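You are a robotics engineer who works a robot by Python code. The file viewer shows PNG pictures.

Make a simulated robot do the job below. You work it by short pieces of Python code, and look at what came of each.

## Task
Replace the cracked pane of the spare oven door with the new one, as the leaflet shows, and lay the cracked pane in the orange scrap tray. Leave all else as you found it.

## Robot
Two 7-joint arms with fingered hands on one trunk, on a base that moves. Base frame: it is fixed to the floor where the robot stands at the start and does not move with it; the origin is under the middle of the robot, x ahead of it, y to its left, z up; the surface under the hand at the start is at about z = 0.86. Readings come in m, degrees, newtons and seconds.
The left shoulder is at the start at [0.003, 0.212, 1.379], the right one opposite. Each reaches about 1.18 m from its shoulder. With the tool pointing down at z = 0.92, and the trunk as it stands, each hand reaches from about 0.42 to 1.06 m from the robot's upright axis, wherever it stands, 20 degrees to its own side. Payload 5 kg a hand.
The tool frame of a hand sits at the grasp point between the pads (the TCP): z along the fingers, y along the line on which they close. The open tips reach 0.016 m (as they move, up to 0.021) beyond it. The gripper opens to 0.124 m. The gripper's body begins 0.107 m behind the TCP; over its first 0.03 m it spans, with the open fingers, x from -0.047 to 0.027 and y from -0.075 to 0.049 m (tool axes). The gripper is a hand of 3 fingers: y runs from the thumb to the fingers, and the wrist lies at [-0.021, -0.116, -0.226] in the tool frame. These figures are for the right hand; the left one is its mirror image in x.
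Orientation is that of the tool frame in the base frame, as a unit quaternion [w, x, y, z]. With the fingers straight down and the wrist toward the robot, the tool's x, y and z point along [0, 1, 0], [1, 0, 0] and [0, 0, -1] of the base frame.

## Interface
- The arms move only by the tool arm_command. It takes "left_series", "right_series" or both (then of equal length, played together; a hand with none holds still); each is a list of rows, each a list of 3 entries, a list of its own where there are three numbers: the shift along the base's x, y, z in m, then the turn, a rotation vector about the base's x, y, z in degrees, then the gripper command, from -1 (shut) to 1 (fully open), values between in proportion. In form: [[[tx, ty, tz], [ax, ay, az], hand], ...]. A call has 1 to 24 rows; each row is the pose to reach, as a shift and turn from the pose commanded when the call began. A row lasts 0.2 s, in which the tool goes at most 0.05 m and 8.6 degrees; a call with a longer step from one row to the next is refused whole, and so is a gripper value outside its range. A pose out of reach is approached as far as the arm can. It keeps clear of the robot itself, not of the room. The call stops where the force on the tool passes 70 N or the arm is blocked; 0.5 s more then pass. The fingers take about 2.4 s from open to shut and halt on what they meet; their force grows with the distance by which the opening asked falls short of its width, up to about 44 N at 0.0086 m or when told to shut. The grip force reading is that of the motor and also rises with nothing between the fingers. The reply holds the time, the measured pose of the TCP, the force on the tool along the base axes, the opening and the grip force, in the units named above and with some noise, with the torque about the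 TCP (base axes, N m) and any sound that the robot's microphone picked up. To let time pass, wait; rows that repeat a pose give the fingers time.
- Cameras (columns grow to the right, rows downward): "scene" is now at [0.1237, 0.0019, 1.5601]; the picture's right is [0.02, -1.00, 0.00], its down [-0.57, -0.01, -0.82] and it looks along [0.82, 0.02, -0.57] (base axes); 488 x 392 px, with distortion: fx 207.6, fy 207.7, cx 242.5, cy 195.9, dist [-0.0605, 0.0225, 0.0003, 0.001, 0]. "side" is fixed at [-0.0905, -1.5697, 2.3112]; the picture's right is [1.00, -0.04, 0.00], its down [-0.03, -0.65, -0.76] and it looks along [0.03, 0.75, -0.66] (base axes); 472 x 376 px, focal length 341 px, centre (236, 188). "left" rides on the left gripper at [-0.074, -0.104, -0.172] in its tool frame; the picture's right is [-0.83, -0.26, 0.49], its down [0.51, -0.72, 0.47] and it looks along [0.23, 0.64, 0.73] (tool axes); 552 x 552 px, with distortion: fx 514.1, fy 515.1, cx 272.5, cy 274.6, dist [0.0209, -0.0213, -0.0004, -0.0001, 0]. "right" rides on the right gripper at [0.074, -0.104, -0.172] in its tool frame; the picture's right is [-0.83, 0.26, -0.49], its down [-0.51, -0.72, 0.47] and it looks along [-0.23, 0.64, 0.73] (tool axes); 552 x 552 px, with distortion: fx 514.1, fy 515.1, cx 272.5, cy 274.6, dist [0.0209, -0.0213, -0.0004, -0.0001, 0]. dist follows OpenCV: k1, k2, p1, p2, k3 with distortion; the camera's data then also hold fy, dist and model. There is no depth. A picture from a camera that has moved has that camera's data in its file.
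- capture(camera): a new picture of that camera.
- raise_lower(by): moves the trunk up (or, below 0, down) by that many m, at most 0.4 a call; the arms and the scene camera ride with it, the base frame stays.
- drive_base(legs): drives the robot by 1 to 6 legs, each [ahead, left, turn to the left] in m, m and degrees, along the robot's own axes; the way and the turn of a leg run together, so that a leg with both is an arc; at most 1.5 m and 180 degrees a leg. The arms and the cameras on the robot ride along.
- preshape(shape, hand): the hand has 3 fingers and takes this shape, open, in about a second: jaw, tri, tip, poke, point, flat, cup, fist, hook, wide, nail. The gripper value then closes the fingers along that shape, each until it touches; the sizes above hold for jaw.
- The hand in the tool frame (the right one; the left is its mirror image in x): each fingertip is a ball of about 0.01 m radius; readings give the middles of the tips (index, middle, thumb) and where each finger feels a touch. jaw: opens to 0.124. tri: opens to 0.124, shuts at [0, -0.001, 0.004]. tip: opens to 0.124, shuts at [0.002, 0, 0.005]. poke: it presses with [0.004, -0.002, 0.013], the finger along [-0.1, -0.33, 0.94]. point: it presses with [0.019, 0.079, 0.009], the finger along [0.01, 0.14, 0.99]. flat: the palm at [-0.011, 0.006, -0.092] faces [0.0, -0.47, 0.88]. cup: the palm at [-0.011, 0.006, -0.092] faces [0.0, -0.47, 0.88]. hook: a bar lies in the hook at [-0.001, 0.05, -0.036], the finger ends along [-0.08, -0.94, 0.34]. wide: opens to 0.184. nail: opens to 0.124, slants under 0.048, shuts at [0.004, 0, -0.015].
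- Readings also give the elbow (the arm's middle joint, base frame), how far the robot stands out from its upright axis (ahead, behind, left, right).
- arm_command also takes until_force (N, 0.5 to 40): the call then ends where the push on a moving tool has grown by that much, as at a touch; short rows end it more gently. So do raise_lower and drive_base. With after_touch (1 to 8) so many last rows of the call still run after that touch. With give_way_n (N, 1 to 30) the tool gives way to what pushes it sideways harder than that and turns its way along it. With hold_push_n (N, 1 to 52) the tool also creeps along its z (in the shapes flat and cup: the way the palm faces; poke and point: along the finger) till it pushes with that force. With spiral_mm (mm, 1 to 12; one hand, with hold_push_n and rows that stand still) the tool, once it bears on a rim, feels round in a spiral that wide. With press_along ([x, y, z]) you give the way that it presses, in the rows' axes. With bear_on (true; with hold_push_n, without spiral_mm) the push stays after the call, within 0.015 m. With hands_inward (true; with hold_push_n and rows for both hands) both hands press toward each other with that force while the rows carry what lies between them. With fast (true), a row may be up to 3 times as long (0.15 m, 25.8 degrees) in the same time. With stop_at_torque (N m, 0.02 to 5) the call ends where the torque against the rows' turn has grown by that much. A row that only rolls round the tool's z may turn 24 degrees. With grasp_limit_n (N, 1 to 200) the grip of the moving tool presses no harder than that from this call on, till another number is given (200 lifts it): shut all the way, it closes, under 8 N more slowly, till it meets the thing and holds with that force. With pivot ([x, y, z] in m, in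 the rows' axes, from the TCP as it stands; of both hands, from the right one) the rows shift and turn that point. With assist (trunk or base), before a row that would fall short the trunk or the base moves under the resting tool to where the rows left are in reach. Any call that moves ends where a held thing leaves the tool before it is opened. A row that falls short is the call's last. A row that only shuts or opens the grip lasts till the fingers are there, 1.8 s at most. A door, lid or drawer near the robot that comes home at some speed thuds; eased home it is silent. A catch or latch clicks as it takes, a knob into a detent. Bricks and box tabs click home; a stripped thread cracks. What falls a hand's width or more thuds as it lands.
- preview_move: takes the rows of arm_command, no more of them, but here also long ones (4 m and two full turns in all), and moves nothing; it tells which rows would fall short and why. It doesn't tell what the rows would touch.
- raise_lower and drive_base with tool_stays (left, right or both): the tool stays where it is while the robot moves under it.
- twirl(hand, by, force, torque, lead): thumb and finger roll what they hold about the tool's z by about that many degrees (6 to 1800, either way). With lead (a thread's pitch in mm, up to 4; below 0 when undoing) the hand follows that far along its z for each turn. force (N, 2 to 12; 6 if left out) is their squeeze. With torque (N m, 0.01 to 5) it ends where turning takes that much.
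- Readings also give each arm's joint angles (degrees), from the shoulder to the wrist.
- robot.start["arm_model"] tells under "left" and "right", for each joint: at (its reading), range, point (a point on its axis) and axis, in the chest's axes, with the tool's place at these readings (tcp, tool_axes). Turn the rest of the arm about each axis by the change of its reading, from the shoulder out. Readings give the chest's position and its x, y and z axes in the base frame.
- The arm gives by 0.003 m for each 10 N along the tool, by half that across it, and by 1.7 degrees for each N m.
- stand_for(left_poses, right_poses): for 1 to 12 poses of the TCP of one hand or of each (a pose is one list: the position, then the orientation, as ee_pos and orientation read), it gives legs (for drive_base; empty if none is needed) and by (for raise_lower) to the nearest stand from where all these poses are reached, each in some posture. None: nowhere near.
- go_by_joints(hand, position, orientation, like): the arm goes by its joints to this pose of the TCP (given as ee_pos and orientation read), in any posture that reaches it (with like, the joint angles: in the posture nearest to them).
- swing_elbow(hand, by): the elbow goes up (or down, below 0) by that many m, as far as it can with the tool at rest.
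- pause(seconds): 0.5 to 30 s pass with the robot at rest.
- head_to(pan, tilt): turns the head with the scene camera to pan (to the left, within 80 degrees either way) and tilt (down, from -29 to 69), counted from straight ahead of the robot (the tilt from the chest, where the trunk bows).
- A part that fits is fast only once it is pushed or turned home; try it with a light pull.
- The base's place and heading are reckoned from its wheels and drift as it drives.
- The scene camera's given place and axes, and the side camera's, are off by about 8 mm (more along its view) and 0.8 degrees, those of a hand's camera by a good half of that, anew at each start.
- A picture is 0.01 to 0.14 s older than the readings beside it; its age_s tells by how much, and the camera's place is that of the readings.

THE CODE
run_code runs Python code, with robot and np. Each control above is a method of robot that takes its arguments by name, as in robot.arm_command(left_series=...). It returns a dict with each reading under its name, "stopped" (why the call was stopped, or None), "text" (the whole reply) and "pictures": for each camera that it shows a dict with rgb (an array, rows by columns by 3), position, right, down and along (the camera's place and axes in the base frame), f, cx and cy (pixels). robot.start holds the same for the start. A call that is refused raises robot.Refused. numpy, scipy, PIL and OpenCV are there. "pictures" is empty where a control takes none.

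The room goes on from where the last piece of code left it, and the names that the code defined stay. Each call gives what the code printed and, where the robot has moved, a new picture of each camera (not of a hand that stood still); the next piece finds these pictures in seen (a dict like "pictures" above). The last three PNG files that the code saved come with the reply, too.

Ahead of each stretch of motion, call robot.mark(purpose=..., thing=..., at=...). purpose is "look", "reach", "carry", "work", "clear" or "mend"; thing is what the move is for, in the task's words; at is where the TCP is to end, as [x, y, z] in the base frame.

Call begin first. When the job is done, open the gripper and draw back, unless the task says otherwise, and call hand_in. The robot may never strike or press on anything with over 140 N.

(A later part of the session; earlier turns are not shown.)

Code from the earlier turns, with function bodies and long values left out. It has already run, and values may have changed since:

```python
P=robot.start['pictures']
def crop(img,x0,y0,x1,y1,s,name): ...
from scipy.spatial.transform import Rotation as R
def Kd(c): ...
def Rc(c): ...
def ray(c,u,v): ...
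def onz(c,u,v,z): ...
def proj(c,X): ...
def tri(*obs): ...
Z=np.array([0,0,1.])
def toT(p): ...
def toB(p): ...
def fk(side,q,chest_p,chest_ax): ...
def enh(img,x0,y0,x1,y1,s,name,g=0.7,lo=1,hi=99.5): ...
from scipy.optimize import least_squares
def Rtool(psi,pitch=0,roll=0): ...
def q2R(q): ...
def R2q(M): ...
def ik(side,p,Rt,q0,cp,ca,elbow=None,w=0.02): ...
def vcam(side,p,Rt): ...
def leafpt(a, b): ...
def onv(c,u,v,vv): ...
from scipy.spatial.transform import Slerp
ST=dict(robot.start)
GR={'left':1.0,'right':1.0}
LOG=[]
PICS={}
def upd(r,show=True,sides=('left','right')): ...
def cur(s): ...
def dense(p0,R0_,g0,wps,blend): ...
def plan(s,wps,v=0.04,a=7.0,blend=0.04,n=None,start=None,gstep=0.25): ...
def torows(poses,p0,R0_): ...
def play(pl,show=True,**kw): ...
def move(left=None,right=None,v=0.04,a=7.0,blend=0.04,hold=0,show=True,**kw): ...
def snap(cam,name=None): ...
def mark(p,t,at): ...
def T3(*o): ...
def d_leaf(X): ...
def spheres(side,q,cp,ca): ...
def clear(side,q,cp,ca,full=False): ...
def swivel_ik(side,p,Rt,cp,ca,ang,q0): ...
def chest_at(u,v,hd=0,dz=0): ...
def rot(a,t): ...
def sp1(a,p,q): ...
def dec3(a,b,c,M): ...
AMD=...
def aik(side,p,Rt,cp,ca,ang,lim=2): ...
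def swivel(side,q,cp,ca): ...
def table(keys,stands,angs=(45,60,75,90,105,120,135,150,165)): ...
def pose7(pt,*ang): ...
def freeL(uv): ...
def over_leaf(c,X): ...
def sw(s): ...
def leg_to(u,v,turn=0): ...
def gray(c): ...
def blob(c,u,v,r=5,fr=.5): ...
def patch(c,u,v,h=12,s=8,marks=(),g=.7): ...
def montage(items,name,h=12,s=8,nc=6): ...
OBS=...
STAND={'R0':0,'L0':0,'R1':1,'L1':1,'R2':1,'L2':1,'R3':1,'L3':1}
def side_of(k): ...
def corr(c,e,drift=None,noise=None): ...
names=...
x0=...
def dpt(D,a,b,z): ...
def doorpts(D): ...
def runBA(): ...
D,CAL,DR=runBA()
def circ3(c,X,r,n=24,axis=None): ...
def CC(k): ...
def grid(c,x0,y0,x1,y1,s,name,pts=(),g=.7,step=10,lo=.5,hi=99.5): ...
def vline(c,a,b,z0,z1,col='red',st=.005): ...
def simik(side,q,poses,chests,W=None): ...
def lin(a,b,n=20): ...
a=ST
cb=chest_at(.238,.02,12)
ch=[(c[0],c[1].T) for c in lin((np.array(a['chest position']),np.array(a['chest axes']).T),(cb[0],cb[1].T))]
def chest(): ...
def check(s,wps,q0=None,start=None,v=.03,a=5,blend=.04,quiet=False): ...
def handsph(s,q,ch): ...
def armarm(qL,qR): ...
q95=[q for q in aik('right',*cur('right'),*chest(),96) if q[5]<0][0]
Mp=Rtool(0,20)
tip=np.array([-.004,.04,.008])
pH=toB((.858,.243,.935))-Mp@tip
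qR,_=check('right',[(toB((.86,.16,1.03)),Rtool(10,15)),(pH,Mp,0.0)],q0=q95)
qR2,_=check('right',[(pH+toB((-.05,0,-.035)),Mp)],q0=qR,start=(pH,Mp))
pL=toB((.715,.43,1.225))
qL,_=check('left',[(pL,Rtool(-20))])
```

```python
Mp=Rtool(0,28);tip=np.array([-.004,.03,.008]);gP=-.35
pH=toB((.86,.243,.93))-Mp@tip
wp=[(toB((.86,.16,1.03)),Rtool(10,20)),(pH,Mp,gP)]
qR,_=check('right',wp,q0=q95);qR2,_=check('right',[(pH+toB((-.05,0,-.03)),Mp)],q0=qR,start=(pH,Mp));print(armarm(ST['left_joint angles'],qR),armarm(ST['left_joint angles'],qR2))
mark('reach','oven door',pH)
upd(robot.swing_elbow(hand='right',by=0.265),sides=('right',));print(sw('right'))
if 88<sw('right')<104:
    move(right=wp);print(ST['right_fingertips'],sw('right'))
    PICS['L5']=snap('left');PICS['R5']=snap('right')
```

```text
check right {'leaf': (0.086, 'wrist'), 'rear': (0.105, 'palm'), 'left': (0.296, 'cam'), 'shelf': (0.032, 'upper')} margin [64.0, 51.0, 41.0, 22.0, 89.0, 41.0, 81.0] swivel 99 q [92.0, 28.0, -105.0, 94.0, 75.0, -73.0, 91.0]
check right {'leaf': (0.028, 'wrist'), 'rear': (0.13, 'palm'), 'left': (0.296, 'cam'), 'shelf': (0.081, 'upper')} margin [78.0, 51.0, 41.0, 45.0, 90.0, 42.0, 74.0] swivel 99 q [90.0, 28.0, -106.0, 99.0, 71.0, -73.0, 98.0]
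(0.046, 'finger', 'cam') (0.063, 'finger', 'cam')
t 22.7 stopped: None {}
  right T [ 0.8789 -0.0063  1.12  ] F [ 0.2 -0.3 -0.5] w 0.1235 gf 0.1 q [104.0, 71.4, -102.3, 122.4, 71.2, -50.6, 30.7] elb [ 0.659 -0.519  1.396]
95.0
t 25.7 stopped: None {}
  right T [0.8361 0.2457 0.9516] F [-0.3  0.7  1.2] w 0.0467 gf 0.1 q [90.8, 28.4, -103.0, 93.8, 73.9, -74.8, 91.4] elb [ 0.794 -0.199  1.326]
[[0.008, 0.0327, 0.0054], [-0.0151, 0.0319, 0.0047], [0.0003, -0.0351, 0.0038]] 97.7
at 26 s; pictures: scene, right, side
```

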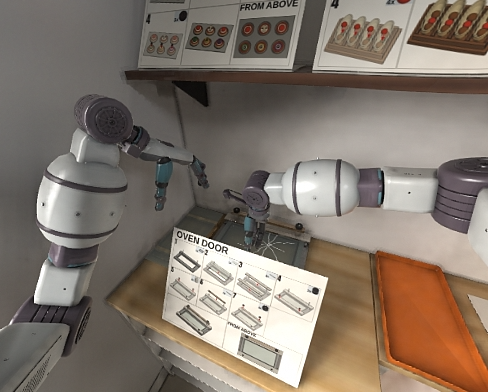

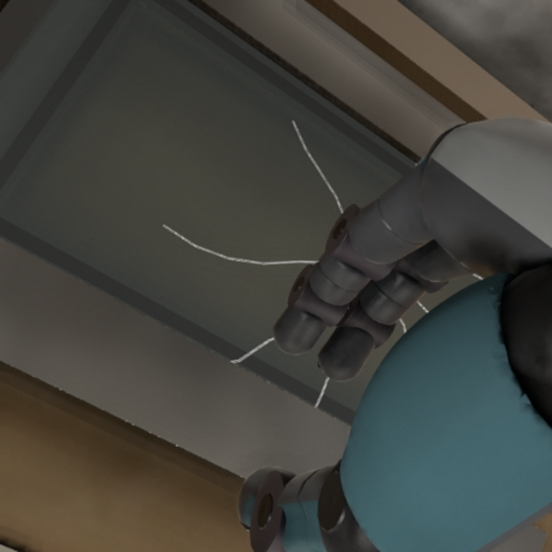

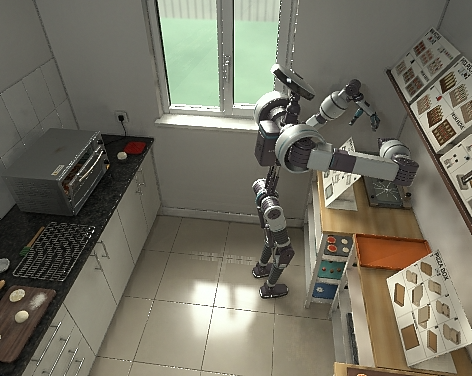

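```python
def tipsW(s):
    p,M=cur(s);return [p+M@np.array(t) for t in ST[s+'_fingertips']]
print([toT(t) for t in tipsW('right')])
c=CC('L5');grid(c,230,0,552,480,2,'a.png',sum([circ3(c,t,.01,12) for t in tipsW('right')],[])+[(*x,'lime') for x in proj(c,list(doorpts(D).values()))],step=20)
c=CC('R5');grid(c,0,0,552,552,2,'b.png',sum([circ3(c,t,.01,16) for t in tipsW('right')],[])+[(*x,'lime') for x in proj(c,list(doorpts(D).values()))],step=20)
for k in('L5','R5'): print({n:proj(CC(k),p)[0].round(1).tolist() for n,p in doorpts(D).items()})
```

```text
[array([0.8626, 0.2537, 0.9316]), array([0.8623, 0.2306, 0.9327]), array([0.8033, 0.246 , 0.9645])]
{'sR': [422.3, 106.2], 'sL': [259.1, 281.3], 'hRf': [445.5, 102.7], 'hRb': [431.4, 97.8], 'C': [438.3, 229.8], 'T1': [390.6, 328.2], 'T2': [358.0, 268.6], 'T3': [488.7, 190.3], 'T4': [465.2, 154.9], 'rRb': [452.5, 99.5], 'rRf': [481.4, 109.2], 'fRf': [649.2, 165.7], 'fRb': [602.8, 150.0], 'rLb': [242.7, 324.6], 'rLf': [261.3, 345.5], 'fLf': [369.7, 467.4], 'fLb': [339.6, 433.5]}
{'sR': [659.0, 208.8], 'sL': [210.1, -150.3], 'hRf': [655.1, 249.7], 'hRb': [666.1, 217.3], 'C': [387.2, 275.4], 'T1': [162.8, 224.8], 'T2': [291.6, 121.1], 'T3': [468.7, 351.7], 'T4': [535.5, 291.1], 'rRb': [642.6, 244.6], 'rRf': [622.0, 303.7], 'fRf': [516.2, 607.6], 'fRb': [543.4, 529.8], 'rLb': [110.8, -162.8], 'rLf': [60.8, -98.6], 'fLf': [-211.7, 257.7], 'fLb': [-139.7, 162.4]}
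at 26 s; pictures: a.png, b.png
```

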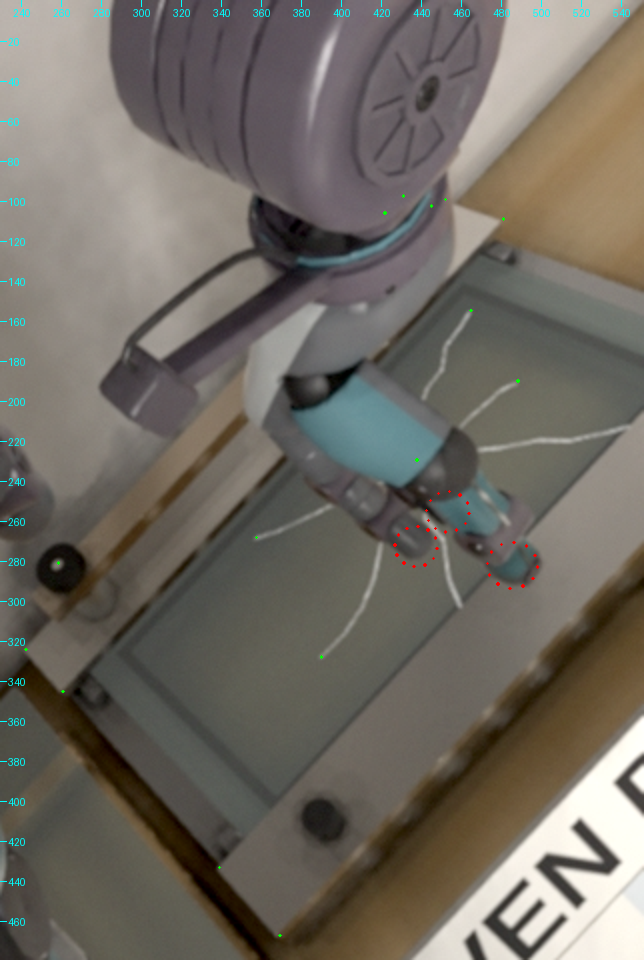

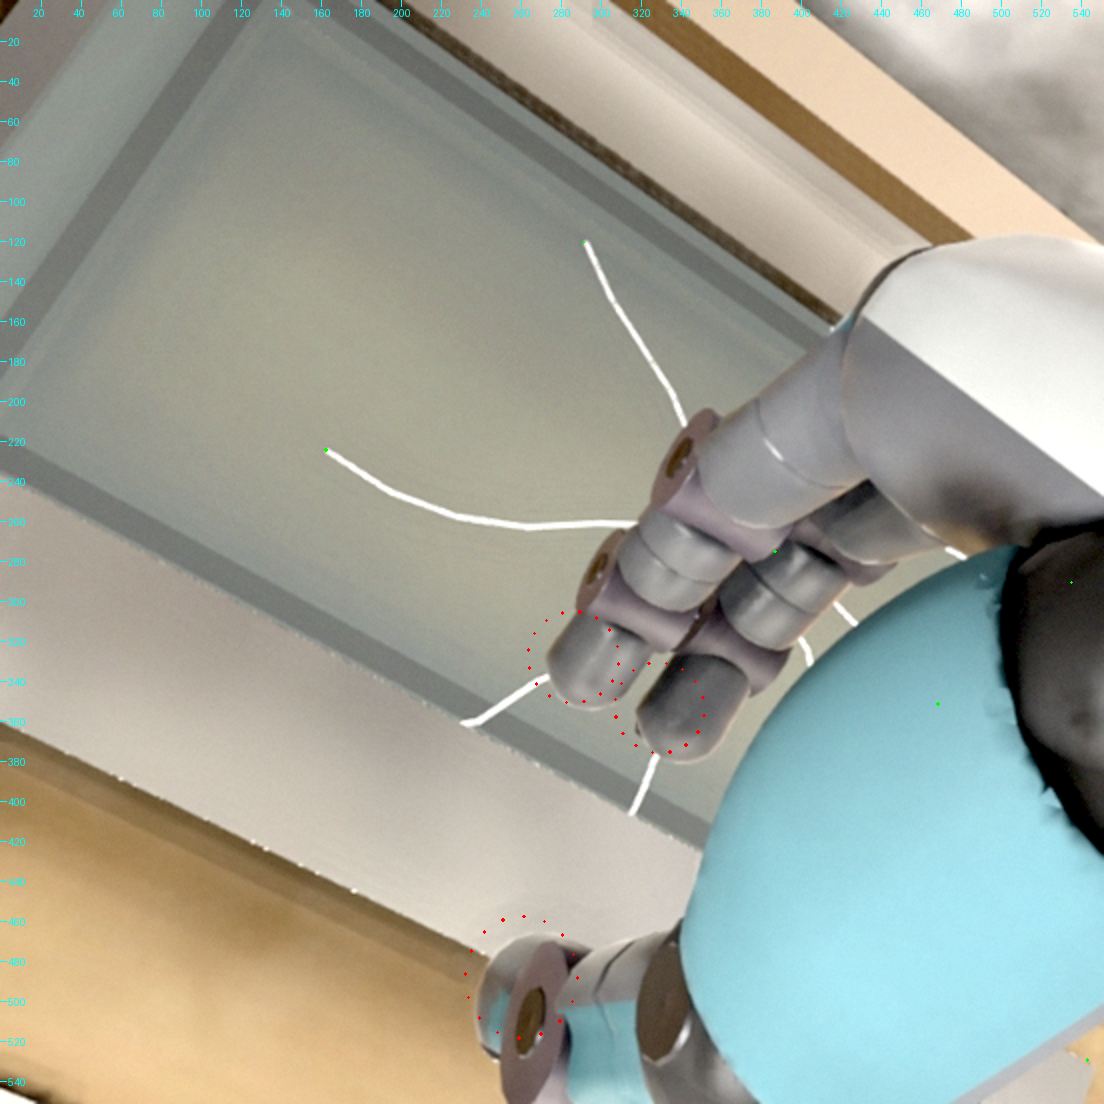

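```python
def lin_rows(s,d,n,g=None,rot_=(0,0,0)):
    g=GR[s] if g is None else g
    return [[[float(x) for x in np.array(d)*(i+1)/n],[float(x)*(i+1)/n for x in rot_],float(g)] for i in range(n)]
def cmd(s,rows,show=True,**kw):
    r=robot.arm_command(**{s+'_series':rows},**kw);GR[s]=rows[-1][2];upd(r,show,(s,))
    ex={k:v for k,v in r.items() if k not in robot.start and k!='pictures'}
    if ex and show: print('  extra',ex)
    return r
mark('reach','oven door',cur('right')[0]+toB((-.006,0,-.032)))
rows=[[list(toB((-.004,0,-.012))),[0,0,0],gP],[list(toB((-.006,0,-.022))),[0,0,0],gP]]+[[list(toB((-.006,0,-.022-.002*i))),[0,0,0],gP] for i in range(1,12)]
rows=[[[float(x) for x in r[0]],r[1],r[2]] for r in rows]
r=cmd('right',rows,until_force=2.5)
print([toT(t) for t in tipsW('right')])
```

```text
t 29.2 stopped: stopped in row 12 (right hand): the force on the tool changed by as much as was asked; the commanded pose now lies on the row's line, as far along as the tool got {}
  right T [0.8318 0.2475 0.913 ] F [-1.   0.3 -0.1] w 0.0409 gf 0.1 q [88.6, 27.5, -104.5, 92.4, 71.8, -72.4, 92.1] elb [ 0.796 -0.193  1.306]
  extra {'right_touch': [[0.013, 0.0309, 0.0167], None, None], "right joints allow a turn about the tool's z of": [130.0, -180.0], 'stops so far': 1, 'stopped in row 12 (right hand)': "the force on the tool changed by as much as was asked; the commanded pose now lies on the row's line, as far along as the tool got"}
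[array([0.8556, 0.2556, 0.8948]), array([0.8566, 0.2326, 0.8956]), array([0.8031, 0.2475, 0.9246])]
at 29 s; pictures: scene, right, side
```

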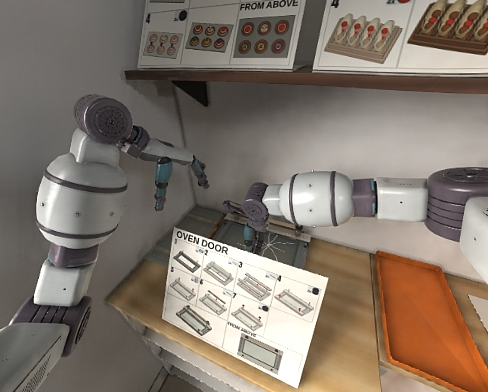

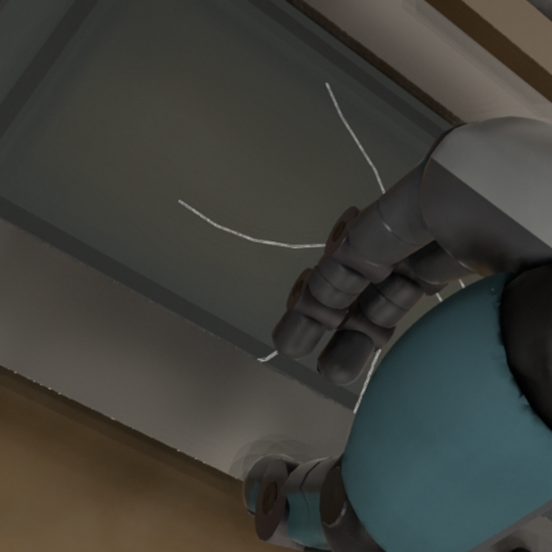

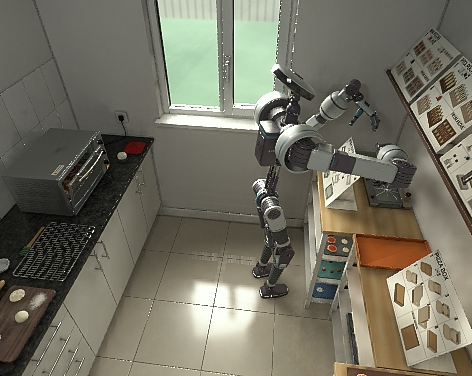

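```python
PICS['R6']=snap('right');TOUCH6=dict(ST)
mark('work','oven door',cur('right')[0]+toB((-.043,0,.001)))
rows=[[[float(x) for x in toB((-.043*(i+1)/11,0,.001))],[0,0,0],gP] for i in range(11)]
r=cmd('right',rows,until_force=28)
print([toT(t) for t in tipsW('right')])
PICS['L7']=snap('left');c=CC('L7');grid(c,230,0,552,520,2,'a.png',[(*x,'lime') for x in proj(c,list(doorpts(D).values()))],step=20)
```

```text
t 31.9 stopped: None {}
  right T [0.7976 0.2453 0.9168] F [16.8  0.   3. ] w 0.0409 gf 0.0 q [88.6, 28.1, -104.5, 98.4, 68.6, -74.3, 97.7] elb [ 0.796 -0.196  1.304]
  extra {'right_touch': [[0.0103, 0.0279, 0.0152], [-0.0209, 0.0281, 0.0156], None], "right joints allow a turn about the tool's z of": [110.0, -230.0], 'stops so far': 1}
[array([0.8194, 0.2536, 0.9004]), array([0.8236, 0.2296, 0.8988]), array([0.7687, 0.2453, 0.9278])]
at 32 s; pictures: scene, right, side, a.png
```

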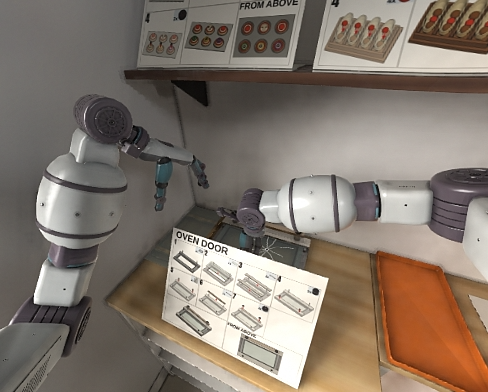

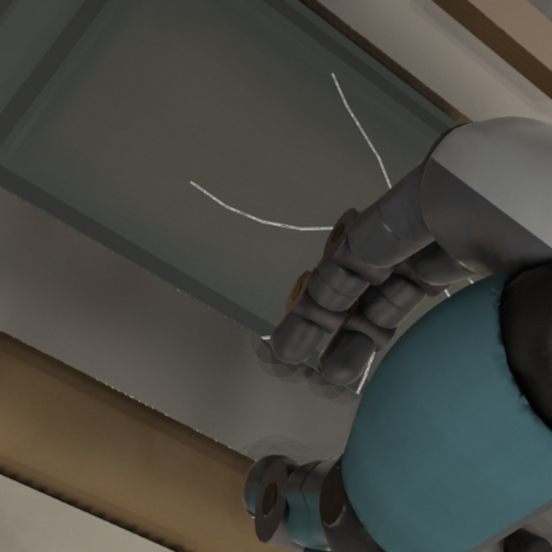

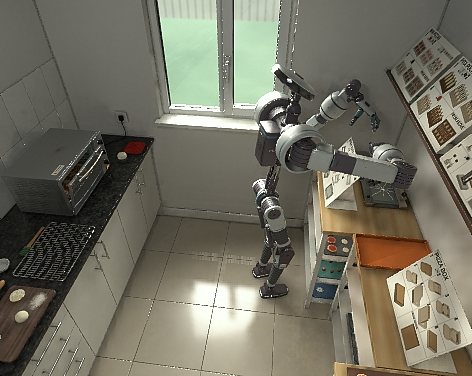

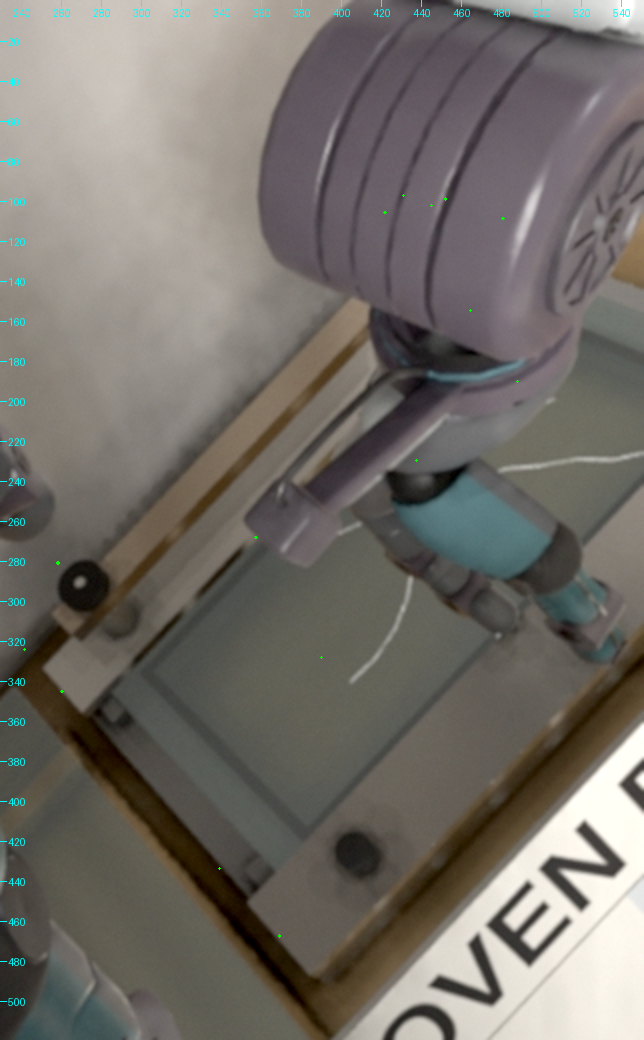

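```python
c=CC('L7');b=blob(c,269.5,291,r=5);print(b)
print(toT(onz(c,*b,D['zs']))-toT(onz(CC('L5'),*blob(CC('L5'),259,281,r=5),D['zs'])))
print(toT(onz(c,405,341,D['zp']))-toT(onz(CC('L5'),390.6,328.2,D['zp'])))
print(toT(onz(c,387,488.5,D['zstrip']))-toT(onz(CC('L5'),369.7,467,D['zstrip'])))
print(ST['right_wrist_torque'],toT(cur('right')[1][:,2]))
```

```text
(269.4528574873402, 290.6245478659271)
[-0.023  -0.0021  0.    ]
[-0.0225  0.0005  0.    ]
[-0.0246  0.0008  0.    ]
[-0.06, -0.56, 0.21] [-0.4434 -0.0049 -0.8963]
at 32 s; pictures: none, as the robot has not moved
```

```python
mark('work','oven door',cur('right')[0]+toB((-.012,0,-.002)))
r=cmd('right',lin_rows('right',toB((-.012,0,-.002)),3),until_force=20)
PICS['L8']=snap('left');c=CC('L8');b=blob(c,275,295.5,r=5);print(b)
print(toT(onz(c,*b,D['zs']))-toT(onz(CC('L5'),*blob(CC('L5'),259,281,r=5),D['zs'])))
grid(c,230,200,552,520,3,'a.png',[b],step=20)
```

```text
t 33.1 stopped: None {}
  right T [0.7839 0.2465 0.9148] F [16.7  0.6  4.9] w 0.0417 gf 0.0 q [88.5, 27.9, -105.1, 99.6, 68.4, -74.3, 99.3] elb [ 0.79  -0.196  1.308]
  extra {'right_touch': [[0.0092, 0.0251, 0.0122], [-0.0122, 0.0265, 0.015], None], "right joints allow a turn about the tool's z of": [120.0, -230.0], 'stops so far': 1}
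(275.43958434026104, 295.67955534074434)
[-0.035  -0.0031  0.    ]
at 33 s; pictures: scene, right, side, a.png
```

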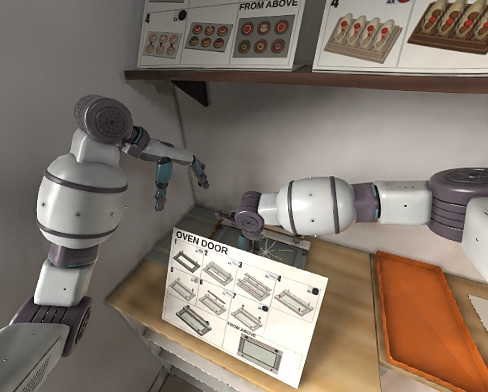

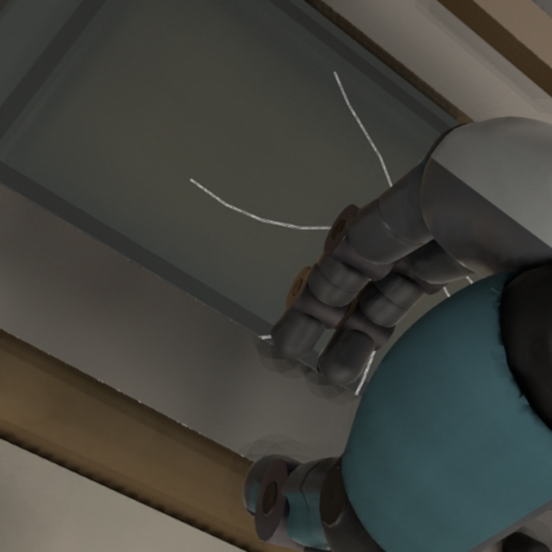

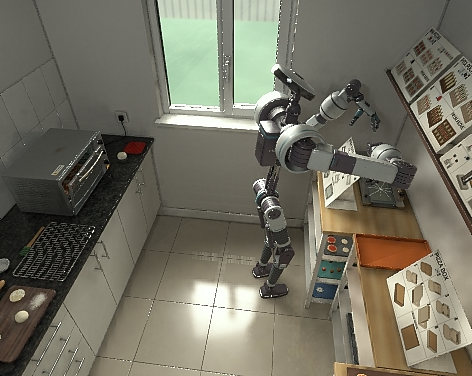

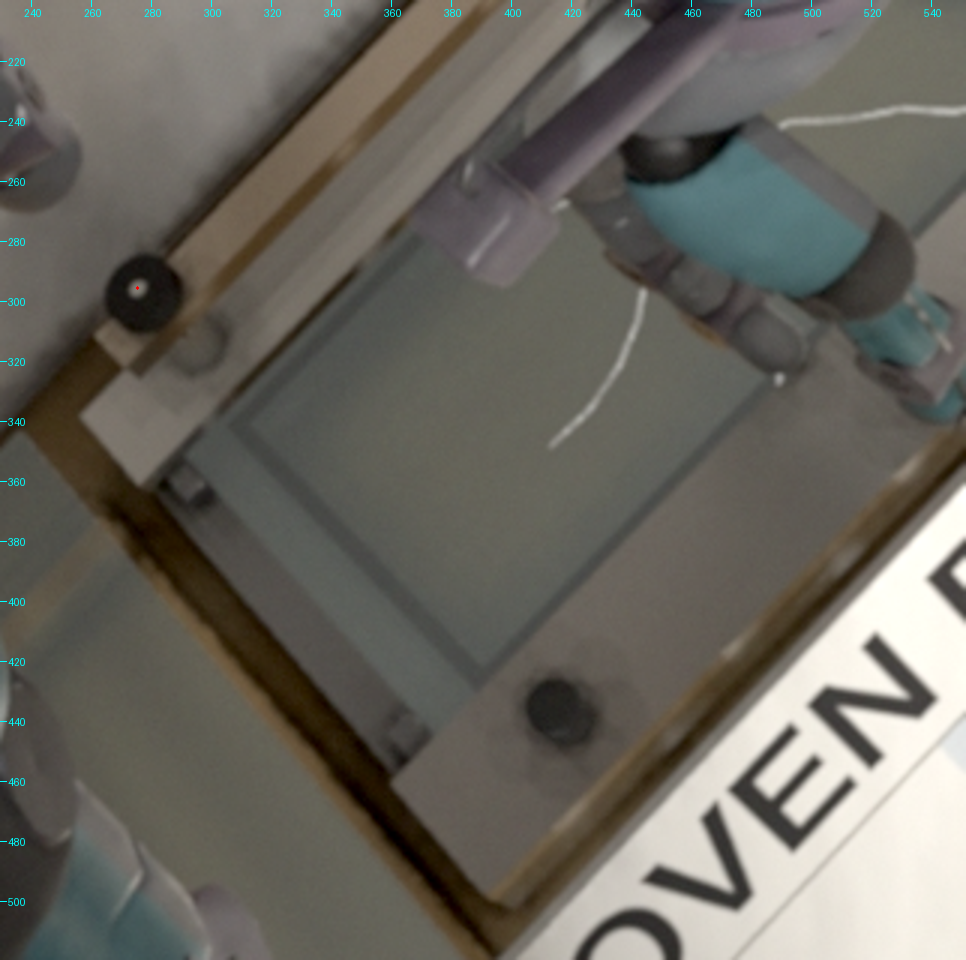

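```python
CMD={'left':cur('left'),'right':(toB((.777,.2475,.912)),Mp)}
def sync(s): CMD[s]=cur(s)
def play(pl,show=True,**kw):
    N=len(next(iter(pl.values())));i=0;nch=int(np.ceil(N/24));sz=int(np.ceil(N/nch))
    while i<N:
        r=robot.arm_command(**{s+'_series':torows(pl[s][i:i+sz],*CMD[s]) for s in pl},**kw)
        for s in pl: CMD[s]=pl[s][min(i+sz,N)-1][:2];GR[s]=pl[s][min(i+sz,N)-1][2]
        i+=sz;bad=r['stopped'] or 'short' in r['text']
        upd(r,show and (i>=N or bool(bad)),tuple(pl))
        if bad:
            for s in pl: sync(s)
            if 'short' in r['text']: print(r['text'][:600])
            break
    if show: extra(r)
    return r
def extra(r):
    ex={k:v for k,v in r.items() if k not in robot.start and k!='pictures' and 'allow a turn' not in k and 'stops so' not in k and 'stopped in' not in k}
    if ex: print('  extra',ex)
def move(left=None,right=None,v=0.04,a=7.0,blend=0.04,hold=0,show=True,**kw):
    W={k:w for k,w in(('left',left),('right',right)) if w is not None}
    N=max(len(plan(s,w,v,a,blend,start=CMD[s])) for s,w in W.items())
    pl={s:plan(s,w,v,a,blend,n=N,start=CMD[s]) for s,w in W.items()}
    for s in pl: pl[s]=pl[s]+[pl[s][-1]]*hold
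    return play(pl,show,**kw)
def cmd(s,rows,show=True,**kw):
    rows=[[[float(x) for x in r[0]],[float(x) for x in r[1]],float(r[2])] for r in rows]
    r=robot.arm_command(**{s+'_series':rows},**kw);GR[s]=rows[-1][2];upd(r,show,(s,))
    if r['stopped'] or 'hold_push_n' in kw or 'give_way_n' in kw: sync(s)
    else: CMD[s]=(CMD[s][0]+rows[-1][0],R.from_rotvec(rows[-1][1],degrees=True).as_matrix()@CMD[s][1])
    if show: extra(r)
    return r
def gcmd(w,wmax=.124): return 2*w/wmax-1
pN=toB((.978,.095,1.0));wp=[(toB((.80,.245,.935)),Mp),(toB((.88,.18,1.01)),Rtool(30,12)),(pN,Rtool(65))]
check('right',wp)
mark('reach','nut',pN);move(right=wp,blend=.03)
r=upd(robot.preshape(shape='tip',hand='right'),sides=('right',));GR['right']=1;print(r['right_fingertips'])
for i in range(4):
    r=robot.capture(camera='right');print({k:v for k,v in r.items() if k not in('pictures',)} if i==0 else '',r['pictures']['right']['position'],r['pictures']['right']['along'])
```

```text
check right {'leaf': (0.033, 'wrist'), 'rear': (0.019, 'wrist'), 'left': (0.297, 'cam'), 'shelf': (0.049, 'upper')} margin [73.0, 51.0, 40.0, 38.0, 79.0, 41.0, 74.0] swivel 102 q [95.0, 52.0, -107.0, 97.0, 85.0, -35.0, 3.0]
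t 36.2 stopped: None {}
  right T [0.9769 0.0944 1.0001] F [-0.8  0.9  0.2] w 0.0405 gf 0.1 q [94.9, 52.7, -106.0, 96.8, 84.6, -35.3, 2.9] elb [ 0.745 -0.396  1.356]
t 37.1 stopped: None {}
  right T [0.9772 0.094  1.0004] F [-0.2  0.3  1.4] w 0.1142 gf 0.0 q [94.9, 52.7, -106.0, 96.7, 84.6, -35.4, 3.0] elb [ 0.745 -0.396  1.356]
[[-0.0001, 0.067, 0.0042], [-0.0127, -0.0027, -0.0526], [0.001, -0.0713, 0.0018]]
{'stopped': None, 'text': 'taken', 'taken': ''} [ 0.8566 -0.121   1.1697] [ 0.5621  0.3921 -0.7282]
 [ 0.8566 -0.1211  1.1697] [ 0.5621  0.3921 -0.7282]
 [ 0.8566 -0.1211  1.1696] [ 0.5621  0.3921 -0.7282]
 [ 0.8566 -0.1212  1.1696] [ 0.5621  0.3921 -0.7282]
at 37 s; pictures: scene, right, side
```

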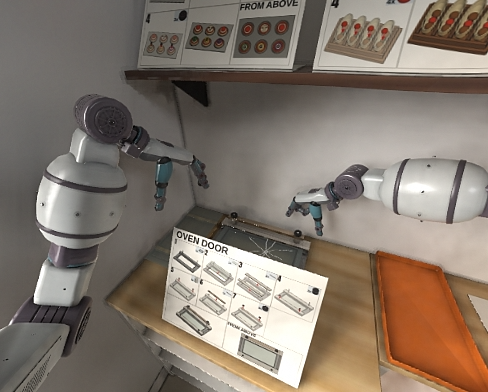

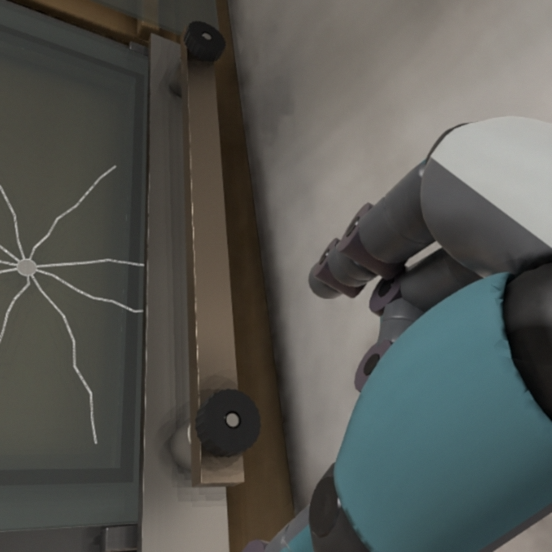

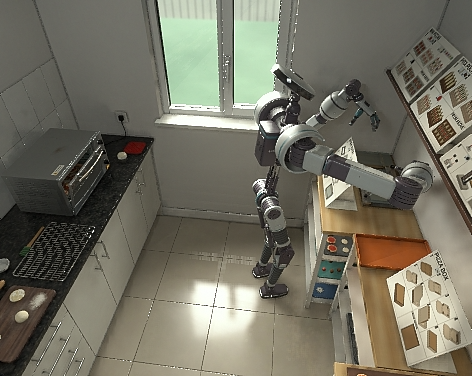

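```python
PICS['R9']=snap('right');PICS['L9']=snap('left')
for k in('R4','L4'):STAND[k]=2
OBS['R5']=dict(T1=(163,225.3),T2=(292.5,121));OBS['R6']=dict(T1=(178.5,200.5),T2=(326.7,83))
OBS['L5']=dict(sL=blob(PICS['L5'],259,281),T1=(390.6,328.2),T2=(358,268.6),T3=(488.7,190.3),T4=(465.2,154.9),rLb=(242.7,324.6),fLb=(339.6,433.5),fLf=(369.7,467.4))
OBS['R9']=dict(sR=blob(PICS['R9'],232.5,420,r=10),sL=blob(PICS['R9'],206,36),C=(27,267.5),T2=(116,166),T4=(95.5,443.5),rLf=(151,34),hRf=(201,484),hRb=(244,481.5))
OBS['L9']=dict(sL=blob(PICS['L9'],275,295.5),T1=(412.5,348.5),T2=(376.5,285),T3=(508,204),T4=(483,167),C=(458,245),rLb=(256,338),fLb=(359.5,459),fLf=(393,499),rLf=(276.5,362))
it=[(k+' '+n,PICS[k],*uv) for k in('R5','R6','L5','R9','L9') for n,uv in OBS[k].items()]
montage(it,'a.png',h=10,s=9)
grid(PICS['L9'],230,0,552,520,2,'b.png',step=20)
```

```text
at 39 s; pictures: a.png, b.png
```

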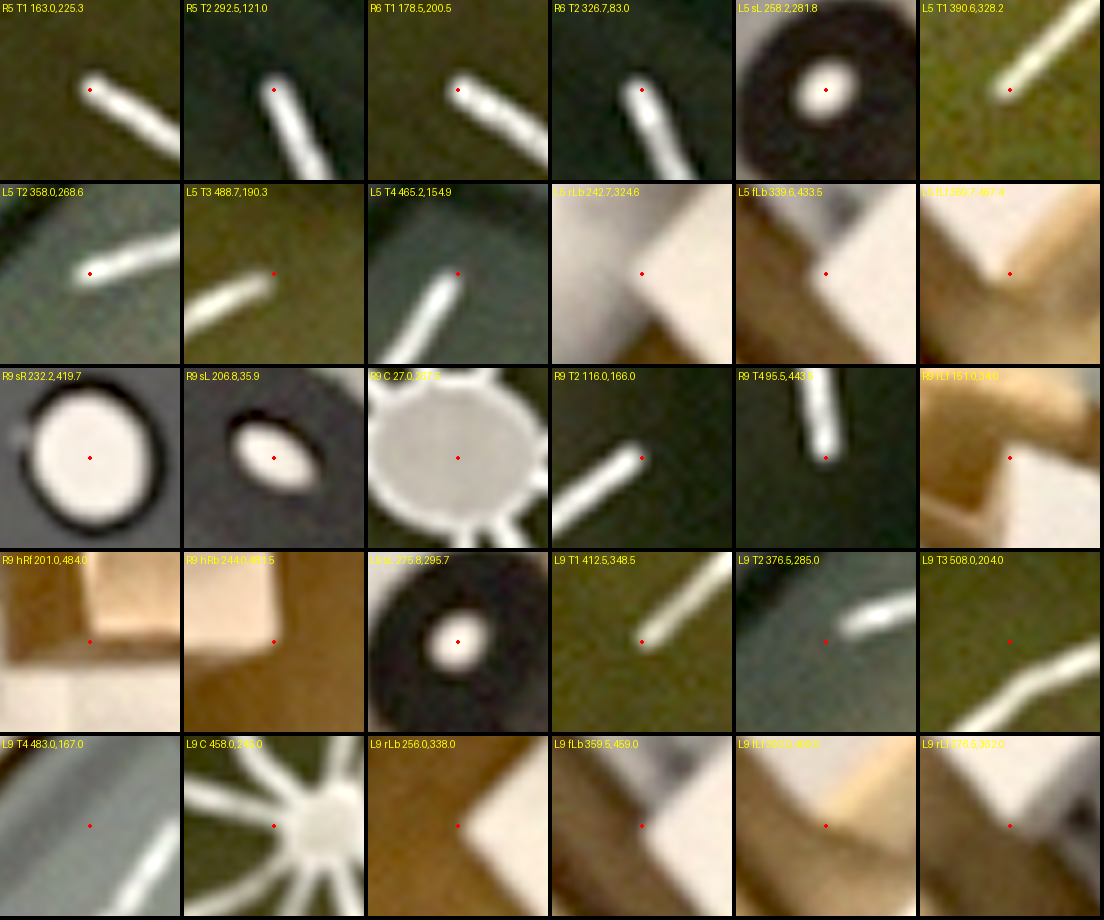

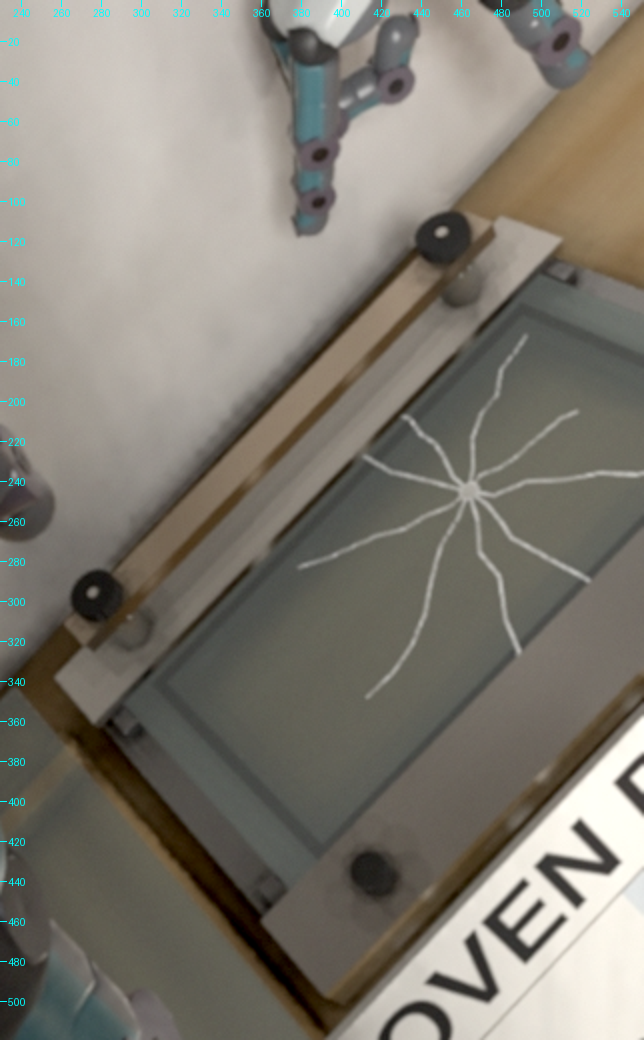

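```python
from scipy.ndimage import map_coordinates
def cracktip(c,u,v,r=7):
    g=gray(c)
    for it in range(2):
        yy,xx=np.mgrid[int(v)-12:int(v)+13,int(u)-12:int(u)+13];a=g[yy,xx];m=(xx-u)**2+(yy-v)**2<=r*r
        lo=np.median(a[m]);w=np.clip(a-lo-.3*(a[m].max()-lo),0,None)*m
        cx,cy=(w*xx).sum()/w.sum(),(w*yy).sum()/w.sum();X=np.c_[(xx-cx).ravel(),(yy-cy).ravel()]
        d=np.linalg.eigh((X*w.ravel()[:,None]).T@X)[1][:,1]
        if d@np.array([u-cx,v-cy])<0:d=-d
        ts=np.arange(-2,9,.05);pr=map_coordinates(g,[cy+d[1]*ts,cx+d[0]*ts],order=1);hi=pr[:40].mean()
        t=ts[40+np.argmax(pr[40:]<(hi+lo)/2)];u,v=cx+d[0]*t,cy+d[1]*t
    return (float(u),float(v))
OBS['L9'].update(T2=(378.5,283.5),T3=(518,204.5),T4=(492.5,167),C=(464,245.2),sR=blob(PICS['L9'],450,115.5),rLb=(256.3,338.3),fLb=(360,459),fLf=(392.7,498.3),rLf=(276.5,361.8))
OBS['L5'].update(rLb=(241.7,324.6),fLb=(338,434),fLf=(368.5,467.8))
OBS['R9'].update(C=(26.6,267.1),rLf=(150.8,32.5),hRf=(201.2,483.2),hRb=(244.5,481.7))
for k,o in OBS.items():
    for n in o:
        if n[0]=='T': o[n]=cracktip(PICS[k],*o[n])
DPOSE={'R9':1,'L9':1}   # door pose index per picture (0 = as found)
TIPOBS=[]               # (picture, finger index, u, v)
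EXTRA=[]                # callables D -> residual
def Dn(D,i,dp): 
    d=dict(D)
    if i: d.update(u=dp[i-1][0],v=dp[i-1][1],yaw=dp[i-1][2])
    return d
DP=np.array([[.982,.24,0]])
def runBA(rep=True):
    global D0,CAL,DR,DP,D,NOISE
    ks=list(OBS);nD=len(names);ns=max(STAND.values())+1;npz=len(DP)
    def un(x):
        i=nD+12;j=i+3*ns;k=j+3*npz
        return dict(zip(names,x[:nD])),{'right':x[nD:nD+6],'left':x[nD+6:i]},x[i:j].reshape(-1,3),x[j:k].reshape(-1,3),x[k:].reshape(-1,6)
    def f(x,rep=False):
        D,E,dr,dp,no=un(x);PT=[doorpts(Dn(D,i,dp)) for i in range(npz+1)];r=[]
        for i,k in enumerate(ks):
            c=corr(PICS[k],E[side_of(k)],dr[STAND[k]] if k in STAND else None,no[i]);n=list(OBS[k]);pts=PT[DPOSE.get(k,0)]
            e=proj(c,[pts[j] for j in n])-np.array([OBS[k][j] for j in n]);r.append((e/np.array([.3 if j[0] in 'sCT' else .6 for j in n])[:,None]).ravel())
            if rep and np.abs(e).max()>.7: print(k,{j:x.round(1).tolist() for j,x in zip(n,e) if np.abs(x).max()>.7})
        for s in E: r+=[E[s][:3]/.004,E[s][3:]/np.radians(.4)]
        r+=[(dr/np.array([.004,.004,.005])).ravel(),(no/np.array([.0004]*3+[.001]*3)).ravel(),[g(D,E,dp) for g in EXTRA]]
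        return np.concatenate(r)
    s=least_squares(f,np.r_[[D0.get(n,x0[n]) for n in names],CAL['right'],CAL['left'],np.zeros(3*ns),DP.ravel(),np.zeros(6*len(ks))],x_scale=.01,loss='soft_l1',f_scale=2);f(s.x,rep)
    sd=np.sqrt(np.diag(np.linalg.inv(s.jac.T@s.jac)));D0,CAL,DR,DP,no=un(s.x);D=Dn(D0,npz,DP);NOISE=dict(zip(ks,no))
    print({n:'%.4f'%D0[n] for i,n in enumerate(names)});print(CAL,'\nsd',sd[nD:nD+12]);print('drift',DR.ravel(),'door',DP,sd[nD+12+3*ns:nD+12+3*ns+3*npz],'cost',s.cost,len(s.fun),'noise rms',no.std(0))
D0=dict(D)
runBA()
EXTRA.append(lambda D,E,dp:(D['zp']-.8848)/.0007)
runBA()
```

```text
R0 {'rRb': [0.8, -0.3], 'hRf': [0.6, 1.2]}
L4 {'rRb': [0.0, 0.8]}
L9 {'T1': [0.8, -0.0], 'fLb': [-0.8, 0.3], 'fLf': [-1.1, -0.7]}
{'u': '1.0169', 'v': '0.2434', 'yaw': '0.0014', 'zs': '0.9483', 'zstrip': '0.8964', 'zp': '0.8888', 'sp': '0.1399', 'hl': '0.1950', 'wr': '0.0449', 'wf': '0.0455', 'ub': '0.0188', 'uf': '-0.2215', 'Cu': '-0.0926', 'Cv': '-0.0413', 'T1u': '-0.1333', 'T1v': '0.0796', 'T2u': '-0.0474', 'T2v': '0.0487', 'T3u': '-0.1058', 'T3v': '-0.1091', 'T4u': '-0.0491', 'T4v': '-0.1372', 'zh': '0.9353', 'hh': '0.1651', 'hwf': '0.0114', 'hwb': '0.0104', 'vo': '0.0001'}
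{'right': array([-0.0011, -0.0086,  0.0093, -0.0057, -0.01  ,  0.0087]), 'left': array([-0.0013, -0.0014,  0.    ,  0.0002,  0.0083,  0.0077])} 
sd [0.0016 0.0011 0.0022 0.0022 0.0024 0.0026 0.0022 0.0022 0.0018 0.003  0.0027 0.0025]
drift [ 0.0023 -0.0015 -0.0004  0.0015  0.0005  0.0008  0.0007  0.0016 -0.0015] door [[ 0.9779  0.2409 -0.02  ]] [0.001  0.0012 0.0034] cost 59.55834117967926 299 noise rms [0.0001 0.0001 0.0002 0.0005 0.0005 0.0004]
R0 {'rRb': [0.8, -0.3], 'hRf': [0.7, 1.2]}
L4 {'rRb': [0.0, 0.8]}
L9 {'T1': [0.8, -0.0], 'fLb': [-0.7, 0.3], 'fLf': [-1.1, -0.8]}
{'u': '1.0163', 'v': '0.2443', 'yaw': '0.0039', 'zs': '0.9446', 'zstrip': '0.8927', 'zp': '0.8851', 'sp': '0.1400', 'hl': '0.1951', 'wr': '0.0449', 'wf': '0.0455', 'ub': '0.0188', 'uf': '-0.2216', 'Cu': '-0.0927', 'Cv': '-0.0413', 'T1u': '-0.1334', 'T1v': '0.0796', 'T2u': '-0.0474', 'T2v': '0.0487', 'T3u': '-0.1059', 'T3v': '-0.1091', 'T4u': '-0.0491', 'T4v': '-0.1373', 'zh': '0.9315', 'hh': '0.1651', 'hwf': '0.0114', 'hwb': '0.0104', 'vo': '0.0001'}
{'right': array([-0.0028, -0.0076,  0.0122, -0.0049, -0.0114,  0.0068]), 'left': array([ 0.0006,  0.0006,  0.002 , -0.0012,  0.0074,  0.0058])} 
sd [0.0011 0.0009 0.001  0.0021 0.0022 0.0023 0.0018 0.0018 0.0012 0.0028 0.0026 0.0022]
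drift [ 0.0015 -0.0016 -0.0004  0.0012  0.0002  0.0007  0.0004  0.0014 -0.0016] door [[ 0.9775  0.2419 -0.0174]] [0.0009 0.001  0.0028] cost 60.675609929543036 300 noise rms [0.0001 0.0001 0.0002 0.0006 0.0005 0.0004]
at 39 s; pictures: none, as the robot has not moved
```

```python
def tcp_of(c,s):
    "TCP pose from a picture's camera data"
    o,M=MOUNT[s];Rt=Rc(c)@M.T;return np.array(c['position'])-Rt@o,Rt
MOUNT={}
for s in('left','right'):
    os_,Ms=[],[]
    for k,c in PICS.items():
        if k[0]==s[0].upper() and 'st' in c and k not in('L5','L7','L8','L9'):
            p,M=np.array(c['st'][s+'_ee_pos']),q2R(c['st'][s+'_orientation']);os_.append(M.T@(c['position']-p));Ms.append(M.T@Rc(c))
    print(s,np.array(os_));MOUNT[s]=(np.mean(os_,0),R.from_matrix(Ms).mean().as_matrix());print(MOUNT[s])
it=[]
for k,uv in(('R3',(340,270)),('R5',(310,350)),('R9',(335,280))):
    c=CC(k) if k not in STAND else corr(PICS[k],CAL['right']);p,M=tcp_of(PICS[k],'right')
    it.append((k,c,*uv,sum([circ3(c,p+M@np.array(t),.0095) for t in PICS[k]['st']['right_fingertips'][:2]],[])))
montage(it,'a.png',h=55,s=4,nc=3)
print({n:toT(p) for n,p in doorpts(D).items() if n[0]=='s'})
```

```text
left [[-0.0734 -0.1044 -0.1717]]
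(array([-0.0734, -0.1044, -0.1717]), array([[-0.8288,  0.5091,  0.232 ],
       [-0.2638, -0.7213,  0.6405],
       [ 0.4934,  0.4696,  0.7321]]))
right [[ 0.0733 -0.105  -0.1705]
 [ 0.0739 -0.1048 -0.171 ]
 [ 0.0736 -0.1047 -0.1722]
 [ 0.0721 -0.1043 -0.1716]
 [ 0.0741 -0.1054 -0.1698]]
(array([ 0.0734, -0.1048, -0.171 ]), array([[-0.8309, -0.5055, -0.2326],
       [ 0.2605, -0.7226,  0.6403],
       [-0.4918,  0.4714,  0.7321]]))
{'sR': array([0.9751, 0.102 , 0.9446]), 'sL': array([0.9799, 0.3819, 0.9446])}
at 39 s; pictures: a.png
```

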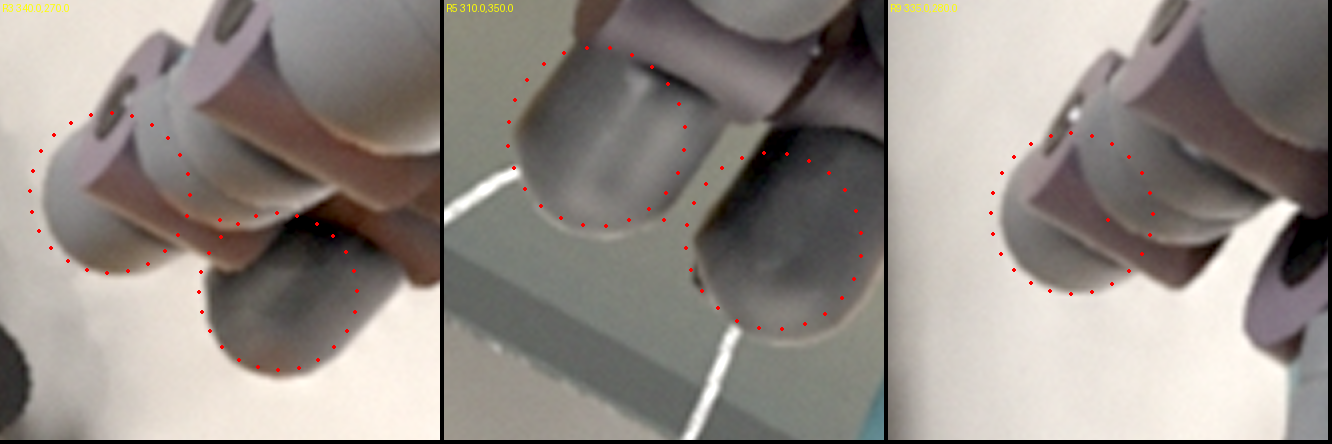

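```python
MOUNT={'right':(np.array([.0737,-.1044,-.1715]),MOUNT['right'][1]),'left':(np.array([-.0737,-.1044,-.1715]),MOUNT['left'][1])}
def toolcam(s,e=None):
    o,M=MOUNT[s];c=dict(P[s]);c.update(position=o,right=M[:,0],down=M[:,1],along=M[:,2]);return corr(c,CAL[s] if e is None else e)
TIPV=[((.0084,.0714,.0048),(315.2,264.3)),((-.0156,.0708,.0052),(356,290)),((.008,.0327,.0054),(295,332.2)),((-.0151,.0319,.0047),(339.5,358.7)),((-.0001,.067,.0042),(327.7,279))]
for X,uv in TIPV:
    for j in(0,1): EXTRA.append(lambda D,E,dp,X=X,uv=uv,j=j:(proj(toolcam('right',E['right']),X)[0,j]-uv[j])/2.0)
runBA(False)
print([(proj(toolcam('right'),X)[0]-uv).round(1) for X,uv in TIPV])
sR,sL=doorpts(D)['sR'],doorpts(D)['sL'];print(toT(sR),toT(sL))
M65=Rtool(65);PINCH=np.array([.0015,-.0005,.005])
def at_pinch(X,M,off=PINCH): return np.array(X)-M@off
g=at_pinch([sR[0],sR[1],D['zh']+.0112],M65)
mark('reach','nut',g)
move(right=[(g+Z*.022,M65,gcmd(.04)),(g,M65,gcmd(.036))],v=.015,blend=.01,hold=3)
print(ST['right_fingertips'],[toT(t) for t in tipsW('right')],toT(g))
c=PICS['R10']=snap('right');c=CC('R10');grid(c,180,260,400,480,4,'a.png',circ3(c,sR,.013,axis=Z)+[(*proj(c,sR)[0],'lime')]+[(*x,'yellow') for t in tipsW('right') for x in circ3(c,t,.0095)])
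```

```text
{'u': '1.0157', 'v': '0.2451', 'yaw': '0.0044', 'zs': '0.9441', 'zstrip': '0.8923', 'zp': '0.8847', 'sp': '0.1398', 'hl': '0.1949', 'wr': '0.0448', 'wf': '0.0454', 'ub': '0.0187', 'uf': '-0.2213', 'Cu': '-0.0926', 'Cv': '-0.0412', 'T1u': '-0.1332', 'T1v': '0.0795', 'T2u': '-0.0474', 'T2v': '0.0487', 'T3u': '-0.1057', 'T3v': '-0.1090', 'T4u': '-0.0491', 'T4v': '-0.1371', 'zh': '0.9311', 'hh': '0.1649', 'hwf': '0.0114', 'hwb': '0.0104', 'vo': '0.0001'}
{'right': array([-0.0037, -0.0076,  0.0129, -0.0046, -0.0117,  0.0065]), 'left': array([ 0.0009,  0.0012,  0.0026, -0.0015,  0.0073,  0.0055])} 
sd [0.0007 0.0007 0.0009 0.0021 0.0022 0.002  0.0018 0.0017 0.0012 0.0028 0.0025 0.0021]
drift [ 0.0016 -0.0014 -0.0003  0.0015  0.0005  0.0008  0.0006  0.0016 -0.0014] door [[ 0.9768  0.2422 -0.017 ]] [0.0007 0.0007 0.0027] cost 62.548996956039986 310 noise rms [0.0001 0.0001 0.0002 0.0006 0.0005 0.0005]
[array([-0.8,  0.6]), array([-1.7,  1.2]), array([ 0.3, -1.2]), array([ 0. , -1.6]), array([0.2, 1.1])]
[0.9744 0.1024 0.9441] [0.9792 0.382  0.9441]
t 42.0 stopped: None {}
  right T [0.9754 0.1006 0.9463] F [ 0.4 -0.3  0.1] w 0.0361 gf 0.0 q [91.1, 50.5, -107.4, 94.1, 81.7, -31.3, 4.2] elb [ 0.751 -0.377  1.336]
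  extra {'left_mean force': [0.28, 0.08, 0.01], 'right_mean force': [0.4, 0.47, 0.13], 'right_touch': [[0.0045, 0.032, 0.0171], None, None]}
[[0.0014, 0.0288, 0.0051], [-0.0122, -0.0043, -0.0576], [0.0002, -0.0286, 0.0025]] [array([0.9865, 0.1273, 0.9415]), array([0.9844, 0.0911, 1.0039]), array([0.9631, 0.0749, 0.9435])] [0.976  0.1022 0.9473]
at 42 s; pictures: scene, right, side, a.png
```

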